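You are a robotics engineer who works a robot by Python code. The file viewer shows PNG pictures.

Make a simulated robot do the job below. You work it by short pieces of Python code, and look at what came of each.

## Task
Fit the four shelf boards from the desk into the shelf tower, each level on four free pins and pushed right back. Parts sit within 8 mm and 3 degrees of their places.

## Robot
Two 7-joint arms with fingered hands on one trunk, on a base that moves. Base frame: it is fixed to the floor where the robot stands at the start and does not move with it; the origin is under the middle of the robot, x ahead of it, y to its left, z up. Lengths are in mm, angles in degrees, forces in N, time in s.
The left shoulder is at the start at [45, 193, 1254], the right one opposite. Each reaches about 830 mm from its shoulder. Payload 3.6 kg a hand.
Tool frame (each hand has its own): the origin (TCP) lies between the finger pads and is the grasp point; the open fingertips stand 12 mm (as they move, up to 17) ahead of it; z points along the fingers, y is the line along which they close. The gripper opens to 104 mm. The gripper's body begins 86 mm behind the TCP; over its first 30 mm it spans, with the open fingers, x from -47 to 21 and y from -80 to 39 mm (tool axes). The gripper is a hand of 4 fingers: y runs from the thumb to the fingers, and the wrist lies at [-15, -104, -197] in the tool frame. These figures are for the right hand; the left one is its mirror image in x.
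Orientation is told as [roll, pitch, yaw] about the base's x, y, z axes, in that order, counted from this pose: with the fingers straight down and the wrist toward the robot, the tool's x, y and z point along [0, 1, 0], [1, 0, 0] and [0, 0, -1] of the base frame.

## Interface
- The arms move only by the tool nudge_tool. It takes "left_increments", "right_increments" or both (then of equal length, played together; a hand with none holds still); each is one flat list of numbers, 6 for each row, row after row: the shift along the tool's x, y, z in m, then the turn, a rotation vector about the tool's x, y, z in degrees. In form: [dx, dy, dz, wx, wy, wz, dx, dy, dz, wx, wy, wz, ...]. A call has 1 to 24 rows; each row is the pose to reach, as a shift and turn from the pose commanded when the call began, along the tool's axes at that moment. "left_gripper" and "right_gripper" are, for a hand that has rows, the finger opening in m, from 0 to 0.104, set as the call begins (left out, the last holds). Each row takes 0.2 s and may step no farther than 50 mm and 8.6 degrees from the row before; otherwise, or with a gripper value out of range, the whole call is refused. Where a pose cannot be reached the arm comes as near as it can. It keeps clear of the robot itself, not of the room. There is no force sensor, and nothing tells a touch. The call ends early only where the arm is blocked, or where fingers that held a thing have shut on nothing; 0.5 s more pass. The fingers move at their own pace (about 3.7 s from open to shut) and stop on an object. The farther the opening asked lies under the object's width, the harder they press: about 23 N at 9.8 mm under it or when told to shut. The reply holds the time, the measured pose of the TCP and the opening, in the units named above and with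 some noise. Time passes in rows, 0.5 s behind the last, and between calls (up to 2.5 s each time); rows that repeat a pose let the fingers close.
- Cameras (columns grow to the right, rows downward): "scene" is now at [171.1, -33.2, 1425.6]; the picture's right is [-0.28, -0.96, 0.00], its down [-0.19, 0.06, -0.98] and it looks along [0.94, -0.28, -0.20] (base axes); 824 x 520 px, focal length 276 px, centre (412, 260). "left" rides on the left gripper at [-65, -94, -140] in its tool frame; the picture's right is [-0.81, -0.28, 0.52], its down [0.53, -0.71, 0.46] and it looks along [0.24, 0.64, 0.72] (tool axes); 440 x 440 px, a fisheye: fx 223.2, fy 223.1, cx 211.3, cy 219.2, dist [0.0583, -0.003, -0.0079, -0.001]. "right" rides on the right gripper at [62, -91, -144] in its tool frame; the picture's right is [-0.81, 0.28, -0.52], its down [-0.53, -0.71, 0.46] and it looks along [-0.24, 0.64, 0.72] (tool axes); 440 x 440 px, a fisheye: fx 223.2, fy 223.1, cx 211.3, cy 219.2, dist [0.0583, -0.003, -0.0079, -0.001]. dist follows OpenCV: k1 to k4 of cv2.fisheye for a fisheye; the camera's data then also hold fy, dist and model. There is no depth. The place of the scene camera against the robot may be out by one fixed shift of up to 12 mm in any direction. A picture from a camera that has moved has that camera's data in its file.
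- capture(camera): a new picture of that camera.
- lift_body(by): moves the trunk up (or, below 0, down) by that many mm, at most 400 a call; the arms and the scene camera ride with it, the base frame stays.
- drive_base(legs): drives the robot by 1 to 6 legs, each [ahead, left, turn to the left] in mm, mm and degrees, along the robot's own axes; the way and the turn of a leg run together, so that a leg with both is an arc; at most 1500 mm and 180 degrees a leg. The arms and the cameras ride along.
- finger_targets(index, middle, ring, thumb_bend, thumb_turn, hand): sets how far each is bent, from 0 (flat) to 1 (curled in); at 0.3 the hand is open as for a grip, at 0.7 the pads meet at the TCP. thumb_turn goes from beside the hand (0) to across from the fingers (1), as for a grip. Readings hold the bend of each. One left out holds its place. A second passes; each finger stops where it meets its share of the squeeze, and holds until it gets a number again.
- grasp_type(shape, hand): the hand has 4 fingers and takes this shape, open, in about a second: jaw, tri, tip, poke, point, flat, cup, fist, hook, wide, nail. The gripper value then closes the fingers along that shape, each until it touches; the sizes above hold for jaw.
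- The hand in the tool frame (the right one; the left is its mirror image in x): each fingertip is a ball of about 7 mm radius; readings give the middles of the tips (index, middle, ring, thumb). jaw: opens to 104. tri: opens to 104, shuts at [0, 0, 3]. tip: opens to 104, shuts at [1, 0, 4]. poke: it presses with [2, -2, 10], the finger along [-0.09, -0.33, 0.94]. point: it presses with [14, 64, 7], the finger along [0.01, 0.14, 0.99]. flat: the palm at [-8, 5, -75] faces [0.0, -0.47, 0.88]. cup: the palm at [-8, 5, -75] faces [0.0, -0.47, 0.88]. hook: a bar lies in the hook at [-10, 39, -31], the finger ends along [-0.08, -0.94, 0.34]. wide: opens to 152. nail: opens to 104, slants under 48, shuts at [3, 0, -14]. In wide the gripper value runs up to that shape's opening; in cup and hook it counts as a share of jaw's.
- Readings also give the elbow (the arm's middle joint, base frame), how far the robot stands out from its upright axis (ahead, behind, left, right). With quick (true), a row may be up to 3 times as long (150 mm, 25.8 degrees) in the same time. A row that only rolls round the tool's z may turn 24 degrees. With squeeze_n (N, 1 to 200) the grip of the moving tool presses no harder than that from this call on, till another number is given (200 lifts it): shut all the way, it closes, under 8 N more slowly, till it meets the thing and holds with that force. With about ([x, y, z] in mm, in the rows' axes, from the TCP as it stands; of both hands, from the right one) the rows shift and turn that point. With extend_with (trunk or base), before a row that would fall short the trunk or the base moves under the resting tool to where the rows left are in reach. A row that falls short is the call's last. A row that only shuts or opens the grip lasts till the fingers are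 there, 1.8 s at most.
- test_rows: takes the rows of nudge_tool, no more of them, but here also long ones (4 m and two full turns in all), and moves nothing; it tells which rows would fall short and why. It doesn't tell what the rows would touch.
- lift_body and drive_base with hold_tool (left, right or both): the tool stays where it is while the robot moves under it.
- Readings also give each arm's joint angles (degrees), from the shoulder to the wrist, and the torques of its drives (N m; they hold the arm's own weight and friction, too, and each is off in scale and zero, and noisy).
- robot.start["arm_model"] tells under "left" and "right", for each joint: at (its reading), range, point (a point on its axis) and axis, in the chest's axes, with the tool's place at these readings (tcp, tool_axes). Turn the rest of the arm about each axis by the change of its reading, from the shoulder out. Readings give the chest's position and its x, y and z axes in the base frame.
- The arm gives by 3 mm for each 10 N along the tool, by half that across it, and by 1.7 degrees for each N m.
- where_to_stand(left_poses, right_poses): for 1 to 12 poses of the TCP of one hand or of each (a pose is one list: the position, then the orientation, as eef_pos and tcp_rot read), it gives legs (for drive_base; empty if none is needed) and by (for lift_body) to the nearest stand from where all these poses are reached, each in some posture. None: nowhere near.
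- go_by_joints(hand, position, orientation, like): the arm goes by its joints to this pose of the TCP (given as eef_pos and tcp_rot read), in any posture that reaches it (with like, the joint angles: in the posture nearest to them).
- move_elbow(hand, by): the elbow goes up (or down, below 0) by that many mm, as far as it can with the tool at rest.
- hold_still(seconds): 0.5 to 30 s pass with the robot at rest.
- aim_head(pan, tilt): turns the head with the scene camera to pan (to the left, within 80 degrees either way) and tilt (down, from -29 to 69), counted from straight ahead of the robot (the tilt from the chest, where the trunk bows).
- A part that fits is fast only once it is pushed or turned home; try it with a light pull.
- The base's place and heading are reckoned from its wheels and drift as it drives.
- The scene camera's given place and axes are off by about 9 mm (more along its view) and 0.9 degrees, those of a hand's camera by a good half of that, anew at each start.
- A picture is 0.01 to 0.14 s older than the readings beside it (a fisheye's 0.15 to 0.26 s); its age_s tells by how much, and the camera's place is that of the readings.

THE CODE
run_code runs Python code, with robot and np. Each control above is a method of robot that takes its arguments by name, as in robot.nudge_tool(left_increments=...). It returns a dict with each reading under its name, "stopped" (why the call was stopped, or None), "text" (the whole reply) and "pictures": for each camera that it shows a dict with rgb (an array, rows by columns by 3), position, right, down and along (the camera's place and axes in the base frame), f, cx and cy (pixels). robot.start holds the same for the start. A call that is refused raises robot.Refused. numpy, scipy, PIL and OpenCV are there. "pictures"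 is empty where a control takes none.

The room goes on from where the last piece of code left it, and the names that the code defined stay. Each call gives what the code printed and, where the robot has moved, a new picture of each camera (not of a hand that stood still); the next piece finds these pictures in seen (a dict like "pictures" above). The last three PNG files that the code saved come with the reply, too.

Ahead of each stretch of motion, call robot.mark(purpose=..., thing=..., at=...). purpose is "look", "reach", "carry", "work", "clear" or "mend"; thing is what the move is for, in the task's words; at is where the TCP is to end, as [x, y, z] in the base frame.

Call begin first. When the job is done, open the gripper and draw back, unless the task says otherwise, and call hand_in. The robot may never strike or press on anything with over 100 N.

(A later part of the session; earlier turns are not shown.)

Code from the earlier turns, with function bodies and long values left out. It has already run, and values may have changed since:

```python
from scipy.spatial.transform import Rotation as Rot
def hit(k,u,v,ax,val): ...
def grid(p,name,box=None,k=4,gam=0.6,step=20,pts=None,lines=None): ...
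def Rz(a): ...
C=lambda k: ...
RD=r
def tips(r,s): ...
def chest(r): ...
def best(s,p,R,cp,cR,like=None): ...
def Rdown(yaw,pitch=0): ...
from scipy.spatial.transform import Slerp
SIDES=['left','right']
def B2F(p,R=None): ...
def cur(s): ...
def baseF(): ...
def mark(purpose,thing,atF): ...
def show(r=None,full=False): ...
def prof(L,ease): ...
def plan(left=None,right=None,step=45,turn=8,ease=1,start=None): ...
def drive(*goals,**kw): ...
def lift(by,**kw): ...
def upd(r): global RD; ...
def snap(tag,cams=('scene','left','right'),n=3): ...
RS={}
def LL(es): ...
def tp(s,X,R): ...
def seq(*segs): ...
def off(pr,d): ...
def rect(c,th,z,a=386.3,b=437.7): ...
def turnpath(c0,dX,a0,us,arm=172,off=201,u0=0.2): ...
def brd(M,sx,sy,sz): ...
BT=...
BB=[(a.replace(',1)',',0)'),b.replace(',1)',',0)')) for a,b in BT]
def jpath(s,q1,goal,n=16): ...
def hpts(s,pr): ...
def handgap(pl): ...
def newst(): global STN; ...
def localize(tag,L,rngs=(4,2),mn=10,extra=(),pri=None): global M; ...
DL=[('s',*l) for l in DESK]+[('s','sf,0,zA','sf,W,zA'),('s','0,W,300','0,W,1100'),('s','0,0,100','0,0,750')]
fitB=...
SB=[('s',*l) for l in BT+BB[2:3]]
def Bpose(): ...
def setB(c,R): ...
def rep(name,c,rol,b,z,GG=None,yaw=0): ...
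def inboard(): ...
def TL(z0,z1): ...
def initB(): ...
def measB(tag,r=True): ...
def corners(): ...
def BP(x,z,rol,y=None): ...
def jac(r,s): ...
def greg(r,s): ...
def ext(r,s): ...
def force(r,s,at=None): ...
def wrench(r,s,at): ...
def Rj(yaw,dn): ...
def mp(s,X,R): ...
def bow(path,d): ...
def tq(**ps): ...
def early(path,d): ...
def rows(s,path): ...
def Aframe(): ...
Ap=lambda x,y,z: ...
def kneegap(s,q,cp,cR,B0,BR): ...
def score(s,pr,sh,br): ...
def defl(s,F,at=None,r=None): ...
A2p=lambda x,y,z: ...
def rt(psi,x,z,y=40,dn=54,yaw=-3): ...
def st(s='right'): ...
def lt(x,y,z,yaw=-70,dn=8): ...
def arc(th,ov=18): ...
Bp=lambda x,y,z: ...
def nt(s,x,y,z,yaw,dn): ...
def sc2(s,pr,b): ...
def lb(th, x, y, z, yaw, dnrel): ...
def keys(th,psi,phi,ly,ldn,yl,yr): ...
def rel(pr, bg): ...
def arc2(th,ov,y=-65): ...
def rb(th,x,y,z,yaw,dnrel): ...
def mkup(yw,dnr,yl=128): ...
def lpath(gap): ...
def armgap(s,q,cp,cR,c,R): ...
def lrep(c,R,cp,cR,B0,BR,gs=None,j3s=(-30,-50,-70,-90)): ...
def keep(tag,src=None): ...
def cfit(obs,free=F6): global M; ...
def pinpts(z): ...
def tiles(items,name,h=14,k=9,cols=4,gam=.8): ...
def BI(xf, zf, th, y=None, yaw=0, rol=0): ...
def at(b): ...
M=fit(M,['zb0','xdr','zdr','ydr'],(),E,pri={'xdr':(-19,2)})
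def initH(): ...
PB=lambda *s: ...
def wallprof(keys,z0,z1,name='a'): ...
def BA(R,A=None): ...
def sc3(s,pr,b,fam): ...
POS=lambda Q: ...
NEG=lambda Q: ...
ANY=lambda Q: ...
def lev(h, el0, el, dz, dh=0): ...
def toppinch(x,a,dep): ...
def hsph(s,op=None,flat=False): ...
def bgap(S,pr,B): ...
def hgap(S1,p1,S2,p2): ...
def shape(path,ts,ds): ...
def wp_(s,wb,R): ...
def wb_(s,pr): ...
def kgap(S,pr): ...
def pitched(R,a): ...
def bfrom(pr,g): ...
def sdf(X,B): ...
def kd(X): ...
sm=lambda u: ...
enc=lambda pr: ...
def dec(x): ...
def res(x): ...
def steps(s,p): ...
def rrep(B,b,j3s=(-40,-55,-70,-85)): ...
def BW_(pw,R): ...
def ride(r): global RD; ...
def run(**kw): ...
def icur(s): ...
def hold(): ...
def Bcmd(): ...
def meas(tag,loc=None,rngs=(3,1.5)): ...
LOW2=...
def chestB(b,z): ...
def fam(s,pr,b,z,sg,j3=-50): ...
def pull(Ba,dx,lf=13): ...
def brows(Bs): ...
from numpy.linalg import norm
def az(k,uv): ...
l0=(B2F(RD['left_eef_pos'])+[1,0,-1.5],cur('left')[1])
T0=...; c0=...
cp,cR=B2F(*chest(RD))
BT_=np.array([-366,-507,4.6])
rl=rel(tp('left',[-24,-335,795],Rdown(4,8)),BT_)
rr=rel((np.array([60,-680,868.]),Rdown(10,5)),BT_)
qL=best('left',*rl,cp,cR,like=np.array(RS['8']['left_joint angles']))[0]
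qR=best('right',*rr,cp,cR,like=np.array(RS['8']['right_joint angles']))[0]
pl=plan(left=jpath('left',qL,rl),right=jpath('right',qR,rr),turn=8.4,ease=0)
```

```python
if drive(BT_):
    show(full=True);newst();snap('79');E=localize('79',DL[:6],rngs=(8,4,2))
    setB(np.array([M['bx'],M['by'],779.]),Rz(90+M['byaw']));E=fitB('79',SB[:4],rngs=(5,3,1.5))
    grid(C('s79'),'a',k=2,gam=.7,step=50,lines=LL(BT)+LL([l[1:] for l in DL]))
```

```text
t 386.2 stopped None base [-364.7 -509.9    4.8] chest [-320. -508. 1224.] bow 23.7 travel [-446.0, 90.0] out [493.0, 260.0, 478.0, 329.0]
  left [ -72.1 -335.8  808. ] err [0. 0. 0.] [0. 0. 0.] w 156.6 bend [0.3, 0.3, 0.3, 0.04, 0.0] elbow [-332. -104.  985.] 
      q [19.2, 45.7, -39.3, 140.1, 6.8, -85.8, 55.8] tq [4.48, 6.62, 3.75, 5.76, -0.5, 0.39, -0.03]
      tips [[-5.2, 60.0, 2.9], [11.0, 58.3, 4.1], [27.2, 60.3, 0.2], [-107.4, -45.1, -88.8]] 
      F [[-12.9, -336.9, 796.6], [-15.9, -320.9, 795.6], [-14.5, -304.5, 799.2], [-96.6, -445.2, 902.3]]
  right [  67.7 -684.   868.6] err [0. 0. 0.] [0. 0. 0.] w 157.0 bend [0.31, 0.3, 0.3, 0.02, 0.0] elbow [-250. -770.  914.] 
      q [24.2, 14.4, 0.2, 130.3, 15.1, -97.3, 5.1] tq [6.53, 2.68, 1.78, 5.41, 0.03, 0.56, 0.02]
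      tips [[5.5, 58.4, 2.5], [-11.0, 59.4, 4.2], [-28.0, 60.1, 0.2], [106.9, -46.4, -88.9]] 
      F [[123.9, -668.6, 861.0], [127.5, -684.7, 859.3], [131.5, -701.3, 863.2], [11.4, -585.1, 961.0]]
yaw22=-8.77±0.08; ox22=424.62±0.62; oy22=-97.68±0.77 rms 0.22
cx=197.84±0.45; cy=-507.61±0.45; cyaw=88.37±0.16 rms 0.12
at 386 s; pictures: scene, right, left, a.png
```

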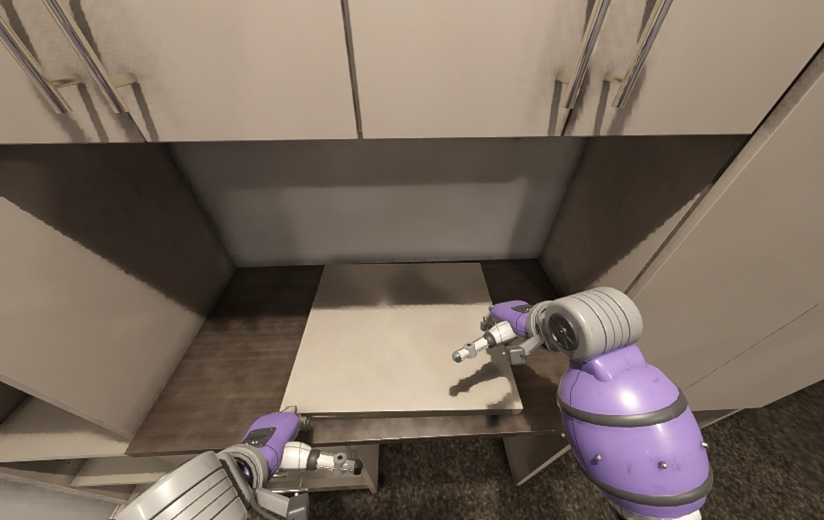

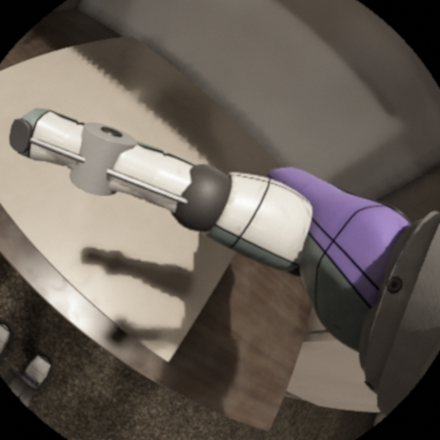

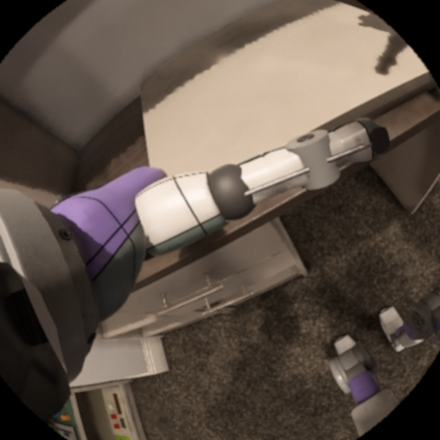

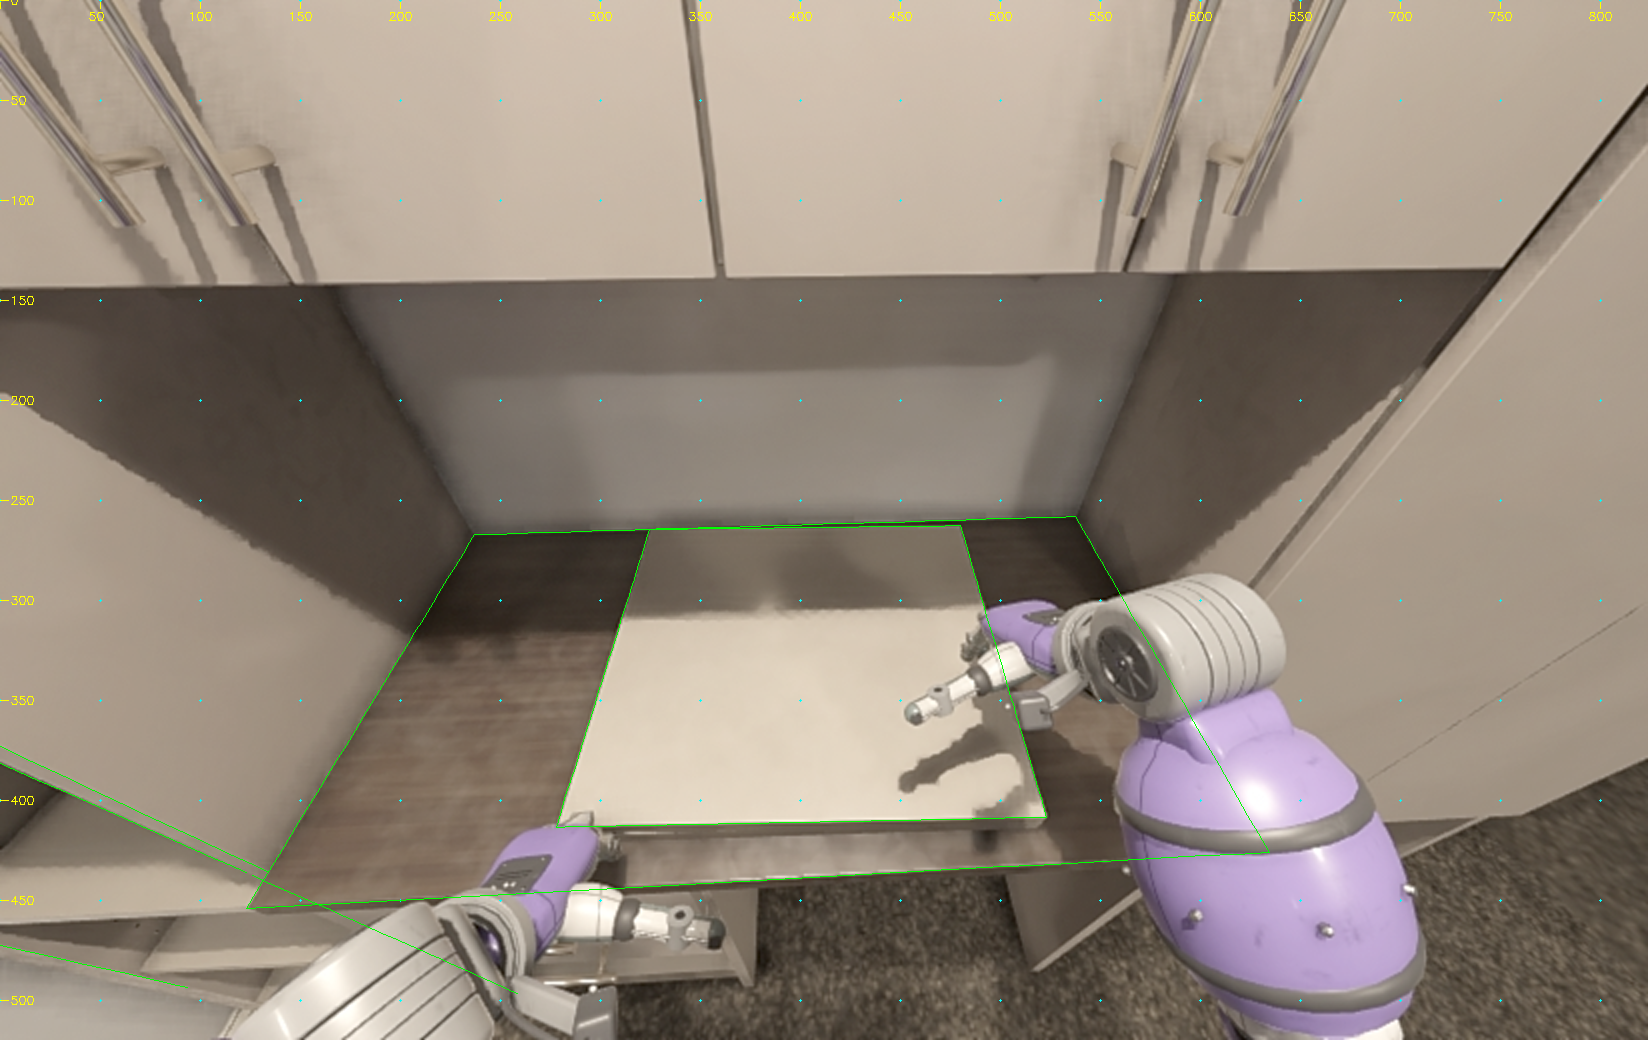

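```python
c0=[198,-507.8,774.];a0=-1.1;T0=turnpath(c0,75,a0,[0])[0]
pl=seq(dict(left=[off(T0['left'],[-13,0,6])],right=[off(T0['right'],[-60,0,62]),off(T0['right'],[5,0,50])]),dict(left=[off(T0['left'],[-9,0,0])],right=[off(T0['right'],[10,0,30]),off(T0['right'],[9,0,0])],step=20,ease=0))
TT=turnpath(c0,75,a0,[0,.015,.04,.08,.12,.16,.19,.2]);TE=turnpath(c0,75,a0,[1])[0]
p2={s:[t[s] for t in TT] for s in SIDES}
print(tq(**pl))
if tq(**pl)=='ok' and run(**pl):
    show(full=True);TQ0=RD
    if all(norm(B2F(RD[s+'_eef_pos'])-cur(s)[0])<4.5 and max(abs(np.array(RD[s+'_bend'][:3])-.3))<.03 for s in SIDES):
        mark('work','last two shelf boards',TE['right'][0])
        run(**p2);show(full=True);print([force(RD,s)-force(TQ0,s) for s in SIDES]);snap('80',cams=('scene',))
        grid(C('s80'),'a',box=(230,230,570,480),k=4,gam=.7,step=40,lines=rect(TT[-1]['c'],TT[-1]['th'],798))
```

```text
ok
t 389.5 stopped None base [-360.4 -511.8    4.9] chest [-317. -508. 1224.] bow 23.8 travel [-446.0, 90.0] out [761.0, 260.0, 491.0, 319.0]
  left [ -67.6 -327.3  778.8] err [-1.2 -0.2  1.3] [ 0.1 -0.1 -0.2] w 156.7 bend [0.3, 0.3, 0.3, 0.03, 0.0] elbow [-361.  -94. 1000.] 
      q [10.8, 49.2, -40.2, 136.2, -6.7, -69.9, 59.4] tq [3.21, 7.14, 3.85, 6.39, -0.61, 0.47, 0.04]
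      tips [[-5.2, 60.0, 2.9], [11.0, 58.3, 4.1], [27.2, 60.3, 0.2], [-107.4, -45.1, -88.8]] 
      F [[-7.5, -330.6, 776.0], [-9.7, -314.4, 774.8], [-8.2, -298.2, 778.8], [-109.5, -436.2, 867.3]]
  right [ 345.9 -696.1  778.3] err [-1.  -0.4  1.3] [-0.2 -0.   0.4] w 157.0 bend [0.31, 0.3, 0.3, 0.01, 0.0] elbow [ -42. -730. 1021.] 
      q [68.3, 10.2, -8.2, 43.4, 15.6, -50.6, -4.2] tq [16.16, 2.39, 1.73, 6.34, 0.2, 0.62, 0.05]
      tips [[5.5, 58.4, 2.5], [-11.0, 59.4, 4.2], [-28.0, 60.1, 0.2], [106.9, -46.4, -88.9]] 
      F [[403.3, -684.2, 775.8], [406.2, -700.5, 774.1], [408.7, -717.3, 778.2], [287.9, -594.7, 866.8]]
  ! left joints allow a turn about the tool's z of [300.0, -80.0]
  ! right joints allow a turn about the tool's z of [50.0, -20.0]
t 391.8 stopped None base [-360.3 -511.8    4.9] chest [-316. -508. 1224.] bow 23.8 travel [-446.0, 90.0] out [660.0, 260.0, 529.0, 376.0]
  left [ -29.1 -266.   778.1] err [-2.5  0.6  0.6] [-0.2 -0.2  0.2] w 155.8 bend [0.31, 0.3, 0.3, 0.03, 0.0] elbow [-342.  -61. 1039.] 
      q [14.0, 59.0, -33.9, 129.7, 7.2, -57.4, 56.5] tq [5.79, 9.77, 5.55, 5.51, -0.62, 0.66, -0.08]
      tips [[-6.2, 57.5, 2.6], [13.6, 59.0, 3.2], [27.2, 60.3, 0.2], [-107.4, -45.1, -88.8]] 
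      F [[28.3, -273.0, 775.7], [30.1, -253.2, 775.1], [31.6, -239.6, 778.0], [-76.0, -372.4, 867.1]]
  right [ 248.4 -748.7  785.1] err [ 4.7 -0.6  8.1] [ 0.3 -1.6 -0.4] w 160.3 bend [0.25, 0.29, 0.3, 0.01, 0.0] elbow [-145. -797.  952.] 
      q [44.1, 20.6, -3.0, 81.0, 25.7, -62.6, -7.9] tq [4.07, 4.1, 0.16, 2.3, 0.42, -2.36, -0.28]
      tips [[4.9, 65.2, -0.1], [-10.8, 60.5, 4.2], [-27.5, 60.2, 0.2], [106.9, -46.4, -88.9]] 
      F [[311.2, -730.8, 787.0], [309.9, -747.1, 782.6], [312.9, -763.6, 786.6], [179.1, -653.8, 872.7]]
  ! left joints allow a turn about the tool's z of [270.0, -110.0]
  ! right joints allow a turn about the tool's z of [120.0, -70.0]
[array([ 0.8, -0.1,  0.3]), array([-11.9,   0.3,  -6.1])]
at 392 s; pictures: scene, right, left, a.png
```

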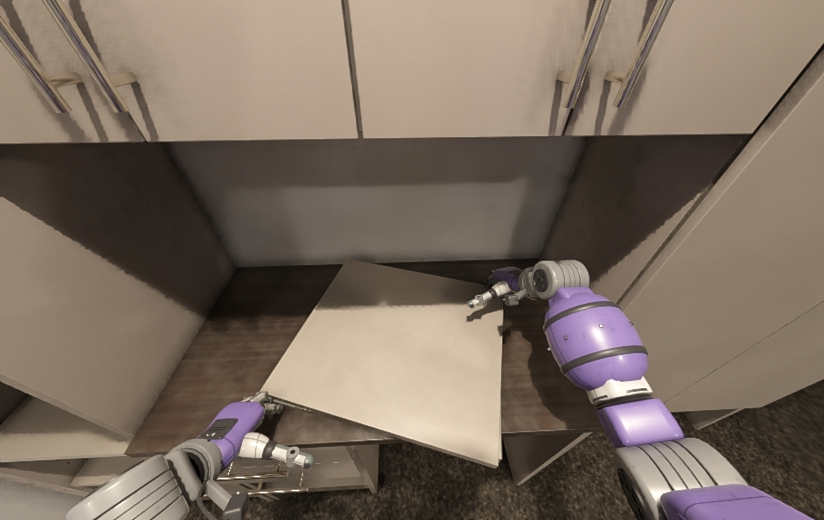

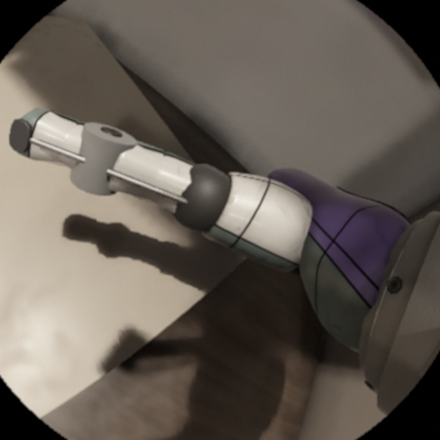

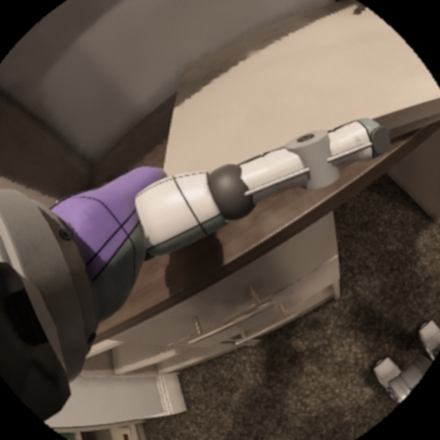

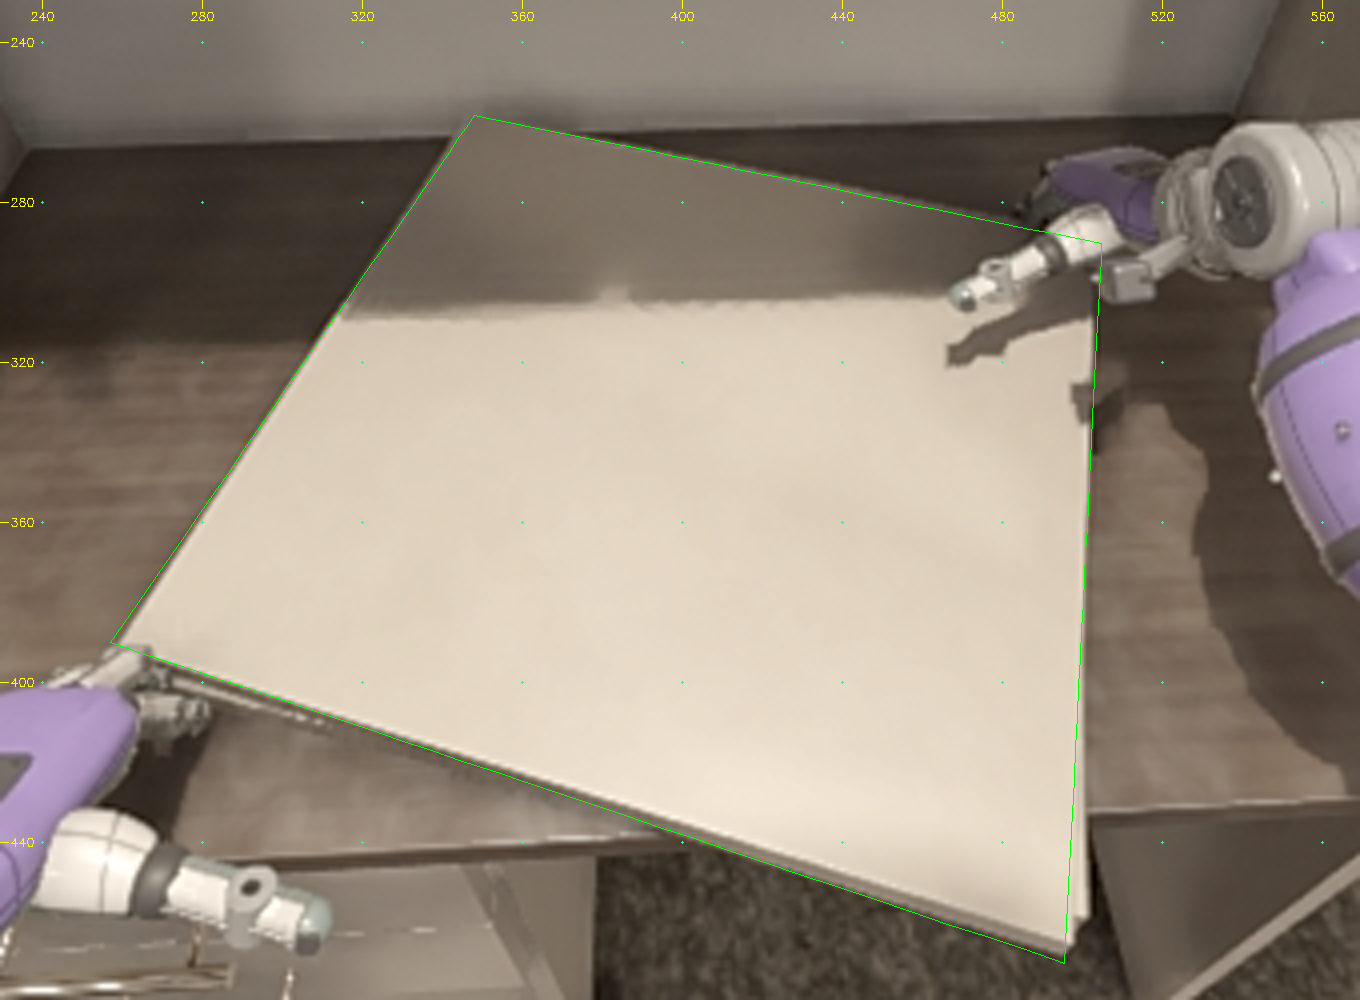

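```python
setB(np.r_[TT[-1]['c'][:2],779.],Rz(90+TT[-1]['th']));E=fitB('80',SB[:4],rngs=(4,2,1.5))
print(hit(C('s80'),501.5,458.5,2,779),hit(C('s80'),497.5,465.5,2,798),hit(C('s80'),501.5,420,2,779),[brd(M,*s,0).round(1) for s in((-1,1),(-1,-1),(1,1))])
grid(C('s80'),'a',box=(440,360,540,480),k=9,gam=.8,step=20,lines=LL(BB[2:3]))
keep('80',{k:seen[k] for k in('left','right')})
grid(C('r80'),'b',box=(0,0,440,440),k=3,gam=.6,step=40);grid(C('l80'),'c',box=(120,80,440,320),k=4,gam=.6,step=40)
r=RS['10'];print(r['right_bend'],tips(r,'right')[:,2],tips(r,'left')[:,2]);r=RS['11'];print(r['right_bend'],tips(r,'right')[:,2],tips(r,'left')[:,2])
```

```text
cx=168.16±0.43; cy=-502.83±0.44; cyaw=72.26±0.17 rms 0.13
[ -69.9 -665.6  779. ] [ -82.4 -651.3  798. ] [ -12.8 -682.3  779. ] [array([ -82.5, -652.4,  779. ]), array([ 285.4, -770.1,  779. ]), array([  50.9, -235.5,  779. ])]
[0.23, 0.29, 0.3, 0.05, 0.0] [819.972 815.499 818.182 905.841] [811.899 810.901 815.605 905.321]
[0.33, 0.3, 0.3, 0.04, 0.0] [807.983 808.5   811.895 907.009] [809.261 806.741 811.427 901.352]
at 392 s; pictures: a.png, b.png, c.png
```

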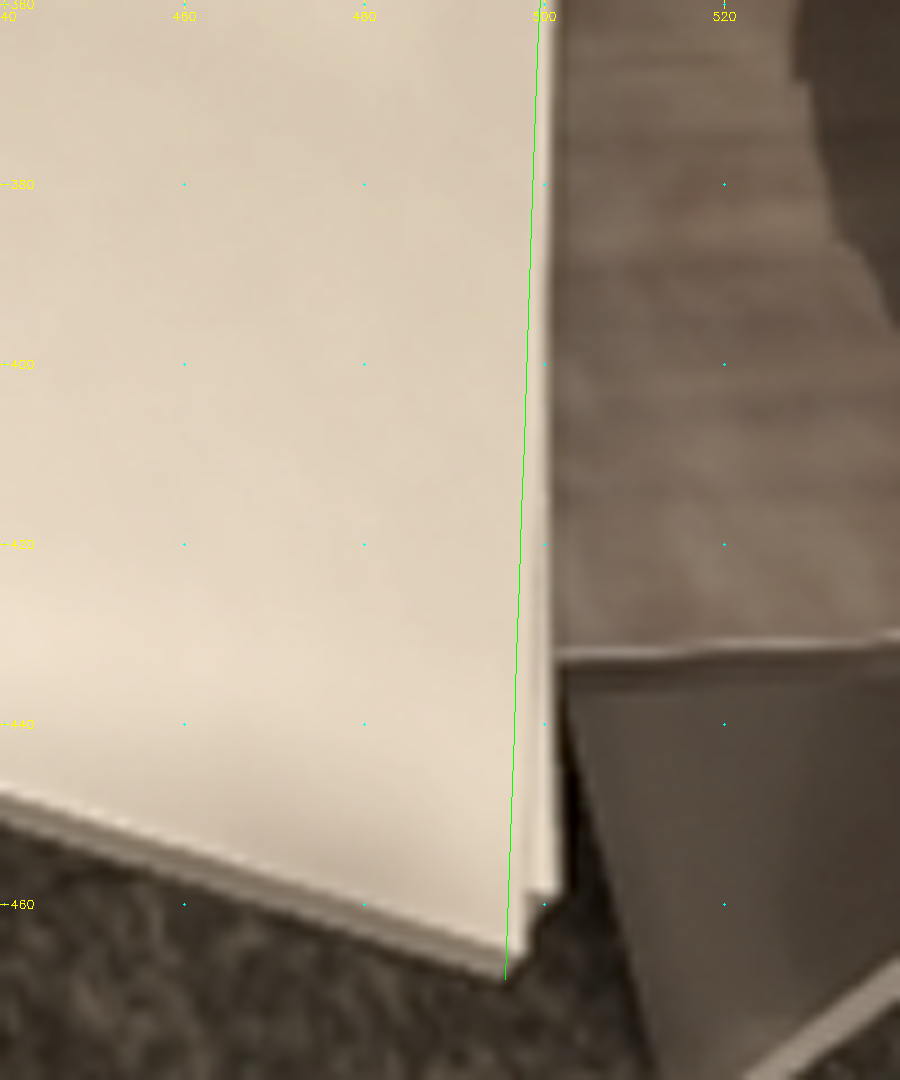

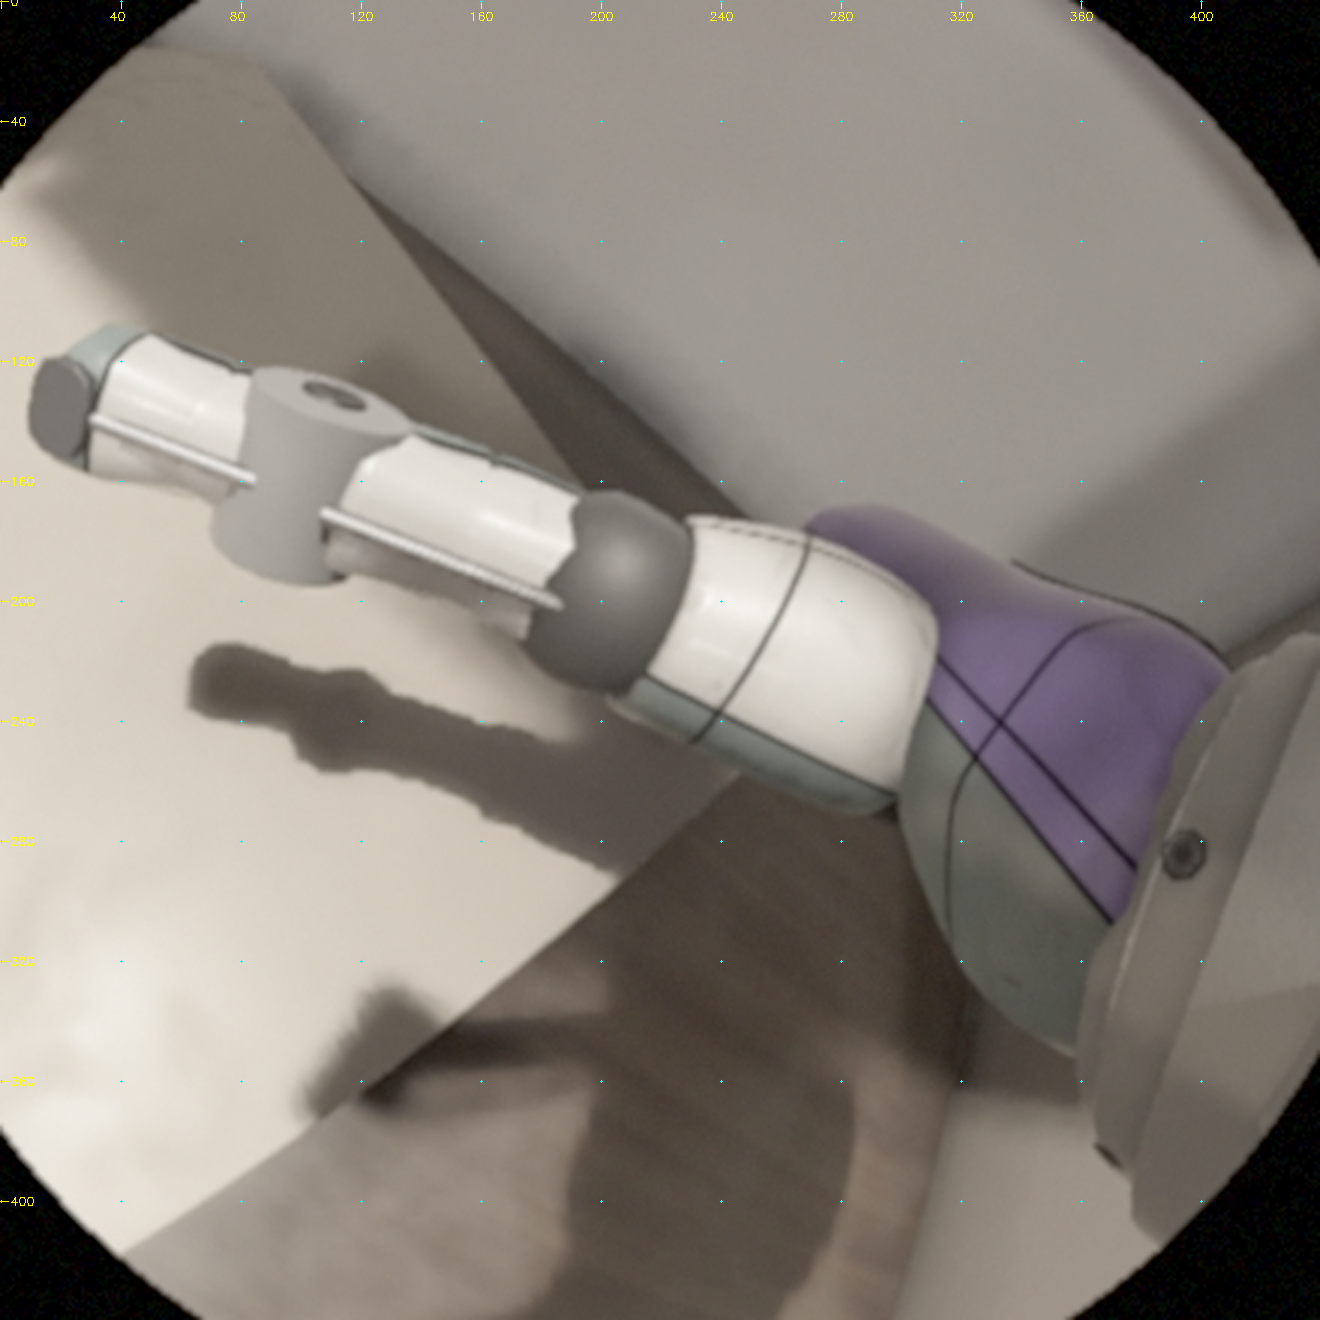

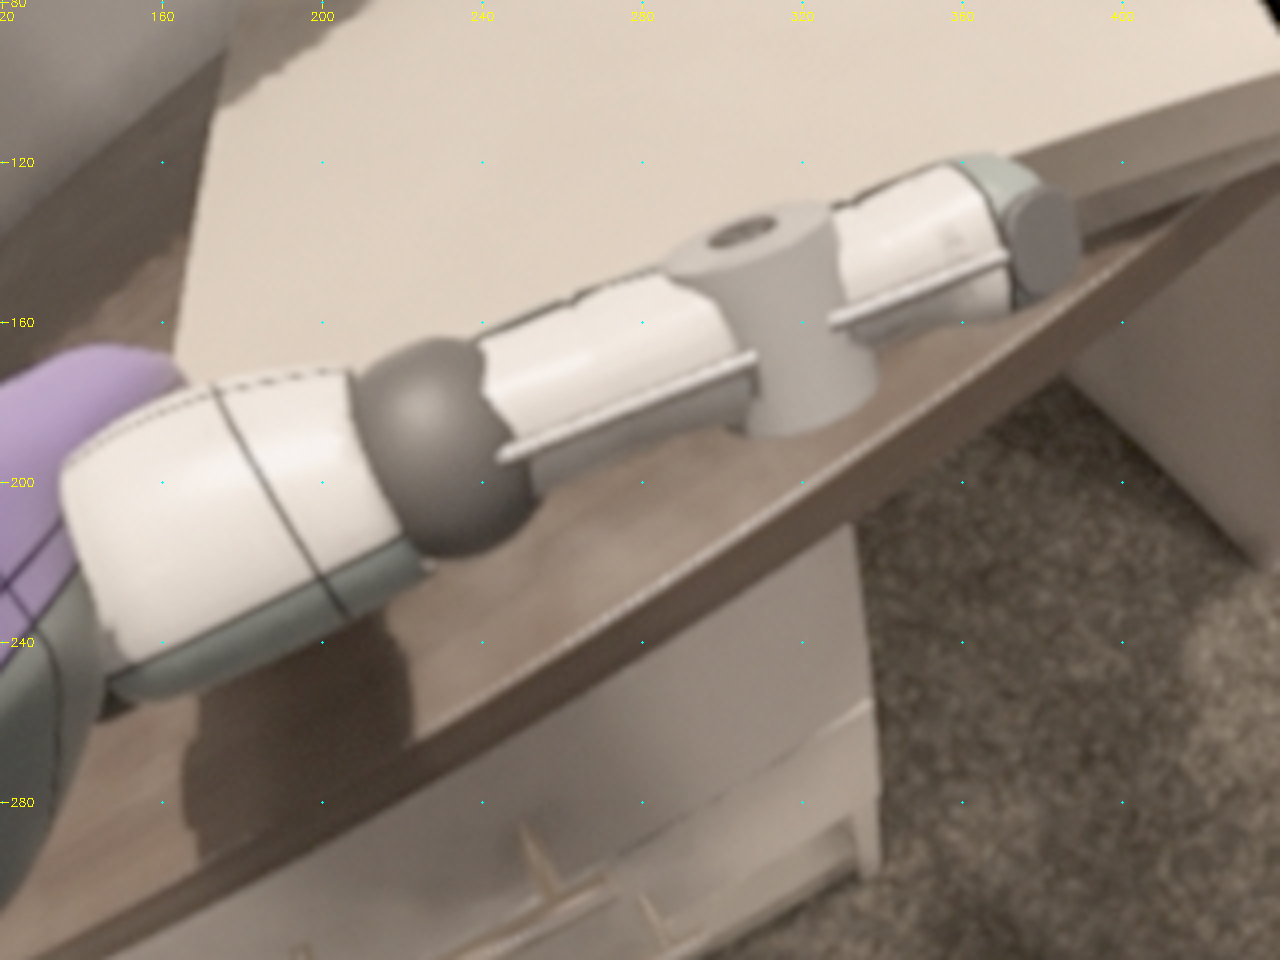

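```python
def turn2(us):
    out=turnpath(c0,75,a0,us)
    for u,t in zip(us,out):
        n=Rz(t['th'])@[1,0,0];e=Rz(t['th'])@[0,1,0];k=np.interp(u,[0,.55,1],[1,1,0]);kz=np.interp(u,[.15,.22,.55,1],[.3,1,1,0])
        Rr=Rot.from_rotvec(e*np.radians(8+6*k)).as_matrix()@Rdown(6+30*u,0);Rl=Rot.from_rotvec(-e*np.radians(np.interp(u,[.2,.4],[0,6]))).as_matrix()@Rdown(2-15*u,0)
        t['right']=tp('right',t['c']+201*n-172*e+[0,0,-4*kz],Rr);t['left']=tp('left',t['c']-201*n+172*e,Rl)
    return out
lc=cur('left');rc=cur('right');A_=turn2([.18])[0];Rr=A_['right'][1];sl=Slerp([0,1],Rot.from_matrix([rc[1],Rr]))
pre=[tp('right',[313,-731,780],sl(.4).as_matrix()),tp('right',[325,-733,778],sl(.8).as_matrix()),tp('right',[326,-733,772],Rr),tp('right',[321,-731,771.5],Rr)]
TT=turn2(np.r_[.175,.19,0.2+0.81*prof(17,2)])
pl=dict(left=[lc]*6+[t['left'] for t in TT[2:]],right=pre+[t['right'] for t in TT]);print(len(pl['left']),steps('left',pl['left']),steps('right',pl['right']),tq(**pl))
if tq(**pl)=='ok':
    n=14
    if run(**{s:pl[s][:n] for s in SIDES}):
        show(full=True);print([force(RD,s)-force(TQ0,s) for s in SIDES]);snap('81',cams=('scene',))
        grid(C('s81'),'a',box=(230,230,570,500),k=4,gam=.7,step=40,lines=rect(TT[n-5]['c'],TT[n-5]['th'],798))
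```

```text
25 (np.float64(19.0), np.float64(1.63)) (np.float64(24.3), np.float64(5.61)) ok
t 395.1 stopped None base [-360.3 -511.8    4.9] chest [-316. -509. 1223.] bow 23.8 travel [-446.0, 90.0] out [526.0, 260.0, 537.0, 455.0]
  left [  68.9 -204.4  773.1] err [-3.1 -0.3  0.5] [ 0.1 -0.2  0.1] w 151.5 bend [0.37, 0.31, 0.3, 0.03, 0.0] elbow [-291.  -44. 1059.] 
      q [31.7, 62.4, -39.4, 108.1, 30.0, -35.7, 40.2] tq [8.72, 8.83, 7.42, 4.91, -0.23, 1.2, 0.08]
      tips [[-6.4, 46.6, 6.3], [11.9, 58.0, 4.8], [27.6, 59.0, 0.6], [-107.4, -45.1, -88.8]] 
      F [[114.9, -215.9, 771.0], [128.0, -198.7, 772.2], [130.3, -182.9, 775.4], [6.4, -299.8, 865.1]]
  right [  91.2 -777.2  780.5] err [ 5.7 -2.7  4.2] [-0.1 -1.1 -1.4] w 162.4 bend [0.26, 0.29, 0.3, 0.01, 0.0] elbow [-262. -846.  939.] 
      q [19.3, 27.3, 12.6, 102.3, 50.7, -74.7, -17.7] tq [1.71, 3.96, -0.96, 4.75, 1.7, -1.98, -0.27]
      tips [[1.5, 64.5, 0.2], [-11.0, 60.1, 3.7], [-27.5, 60.2, 0.2], [106.9, -46.4, -88.9]] 
      F [[150.7, -752.6, 776.5], [150.4, -765.0, 770.6], [156.5, -780.7, 770.4], [24.2, -712.2, 893.5]]
  ! left joints allow a turn about the tool's z of [20.0, -230.0]
  ! right joints allow a turn about the tool's z of [230.0, -160.0]
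[array([ 3.3, -2.2, -2. ]), array([-10. ,   6.4,  -3.6])]
at 395 s; pictures: scene, right, left, a.png
```

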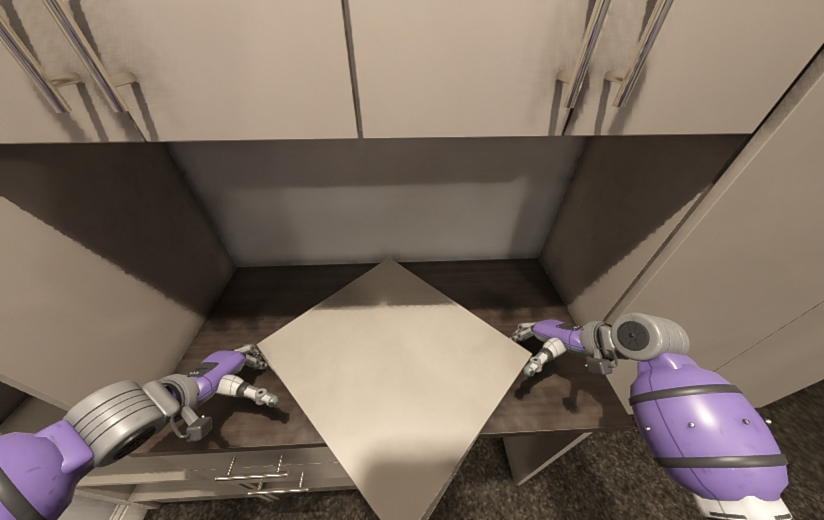

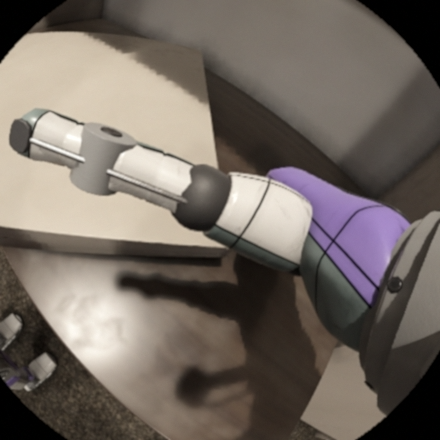

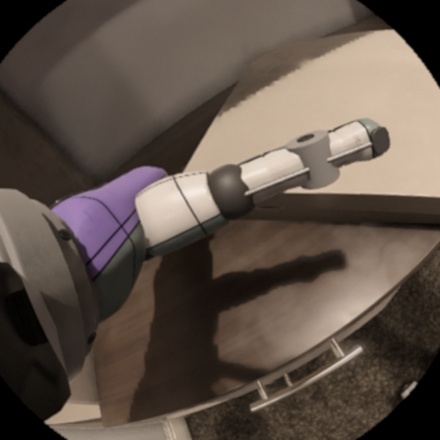

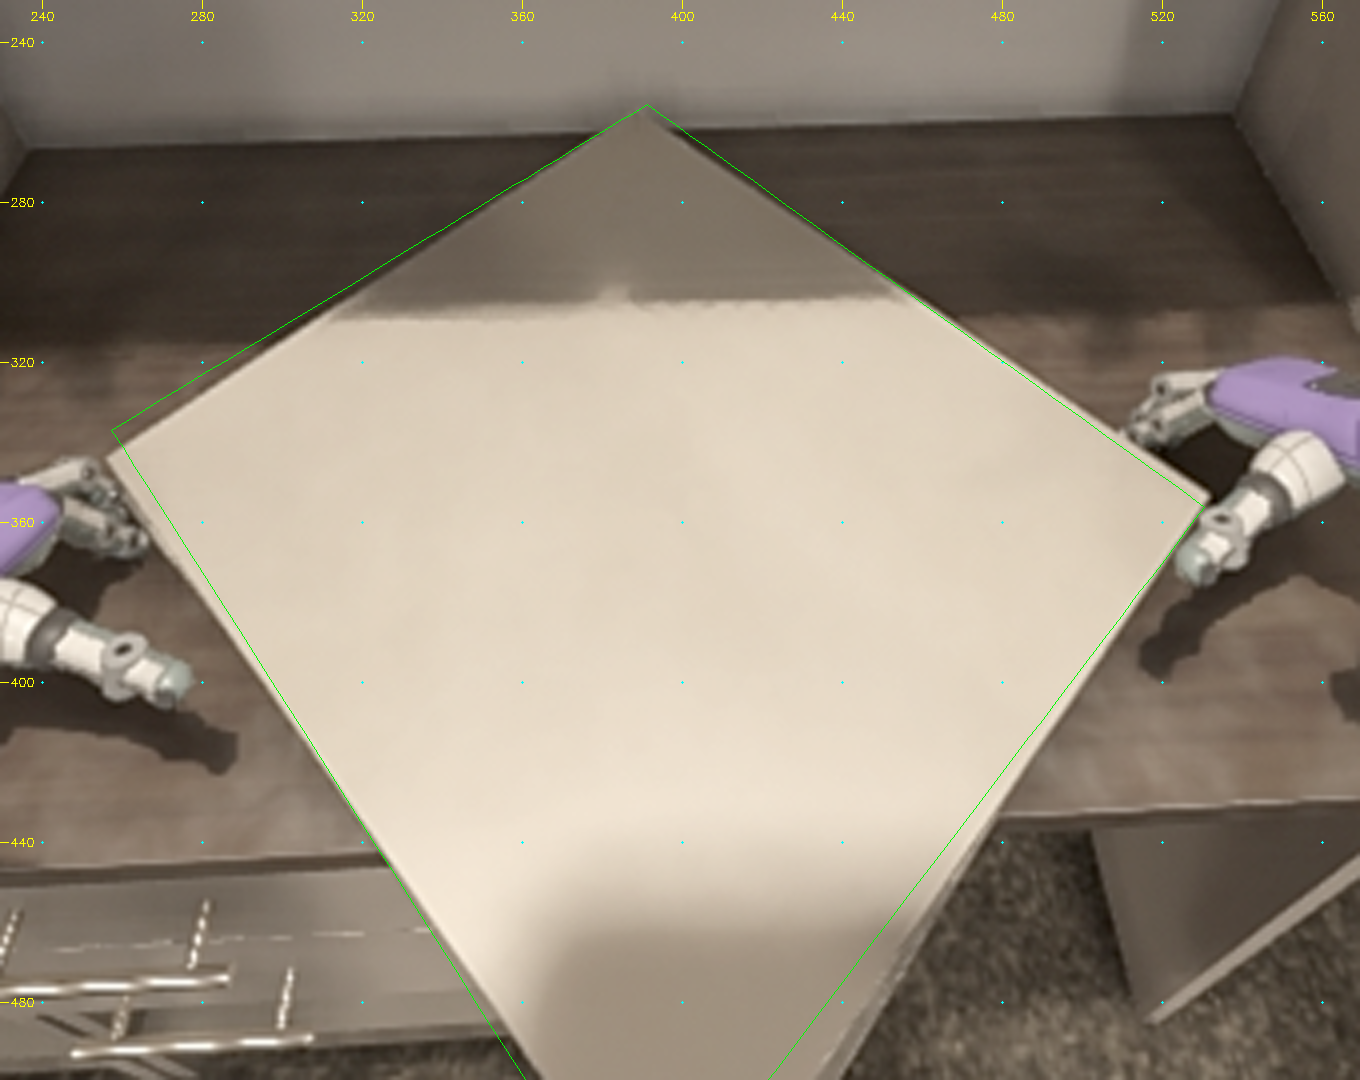

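```python
u0=(0.2+0.81*prof(17,2))[n-7];print(u0)
TT=turn2(u0+(1.035-u0)*prof(10.5,1));pl={s:[t[s] for t in TT] for s in SIDES};print(steps('left',pl['left']),steps('right',pl['right']))
if tq(**pl)=='ok' and run(**pl):
    show(full=True);snap('82',cams=('scene',))
    setB(np.r_[TT[-1]['c'][0]-10,TT[-1]['c'][1],779.],Rz(0));E=fitB('82',SB,rngs=(8,4,2,1.5))
    grid(C('s82'),'a',box=(200,230,570,520),k=4,gam=.7,step=40,lines=LL(BT))
```

```text
0.5335294117647059
(np.float64(18.4), np.float64(0.79)) (np.float64(20.5), np.float64(1.86))
t 398.0 stopped None base [-360.3 -511.8    4.9] chest [-317. -510. 1224.] bow 23.7 travel [-446.0, 90.0] out [705.0, 260.0, 423.0, 379.0]
  left [ 249.1 -247.7  775.7] err [-2.8  4.6  0. ] [0.5 0.3 0.8] w 153.2 bend [0.35, 0.3, 0.3, 0.03, 0.0] elbow [-127. -143. 1035.] 
      q [67.9, 34.1, -51.9, 62.9, 58.8, -42.5, 1.3] tq [17.92, -1.89, 5.9, 8.16, 1.82, 1.54, 0.0]
      tips [[-5.9, 52.1, 5.0], [10.8, 59.1, 4.2], [27.6, 59.0, 0.6], [-107.4, -45.1, -88.8]] 
      F [[298.6, -265.3, 771.9], [309.1, -250.6, 771.2], [312.7, -233.9, 773.2], [182.4, -333.6, 873.8]]
  right [-100.9 -698.7  773.5] err [ 1.5 -3.1  2.4] [ 0.  -0.6 -1.1] w 158.5 bend [0.34, 0.3, 0.3, 0.01, 0.0] elbow [-468. -804.  986.] 
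      q [-21.7, 14.5, 16.8, 132.5, 52.8, -58.2, -40.4] tq [-2.95, 1.93, -2.98, 5.59, 2.14, -1.11, 0.02]
      tips [[-0.3, 51.9, 3.9], [-12.3, 59.1, 3.3], [-27.5, 60.2, 0.2], [106.9, -46.4, -88.9]] 
      F [[-58.7, -668.3, 774.7], [-45.9, -673.8, 774.8], [-36.1, -685.8, 776.4], [-203.1, -652.2, 867.7]]
  ! left joints allow a turn about the tool's z of [40.0, -100.0]
  ! right joints allow a turn about the tool's z of [20.0, -260.0]
cx=107.50±0.39; cy=-460.29±0.44; cyaw=-0.74±0.16 rms 0.52
s82 brd(M,1,1,1) | brd(M,1,-1,1) 26 -0.83 0.14
s82 brd(M,-1,1,0) | brd(M,-1,-1,0) 9 0.61 0.25
at 398 s; pictures: scene, right, left, a.png
```

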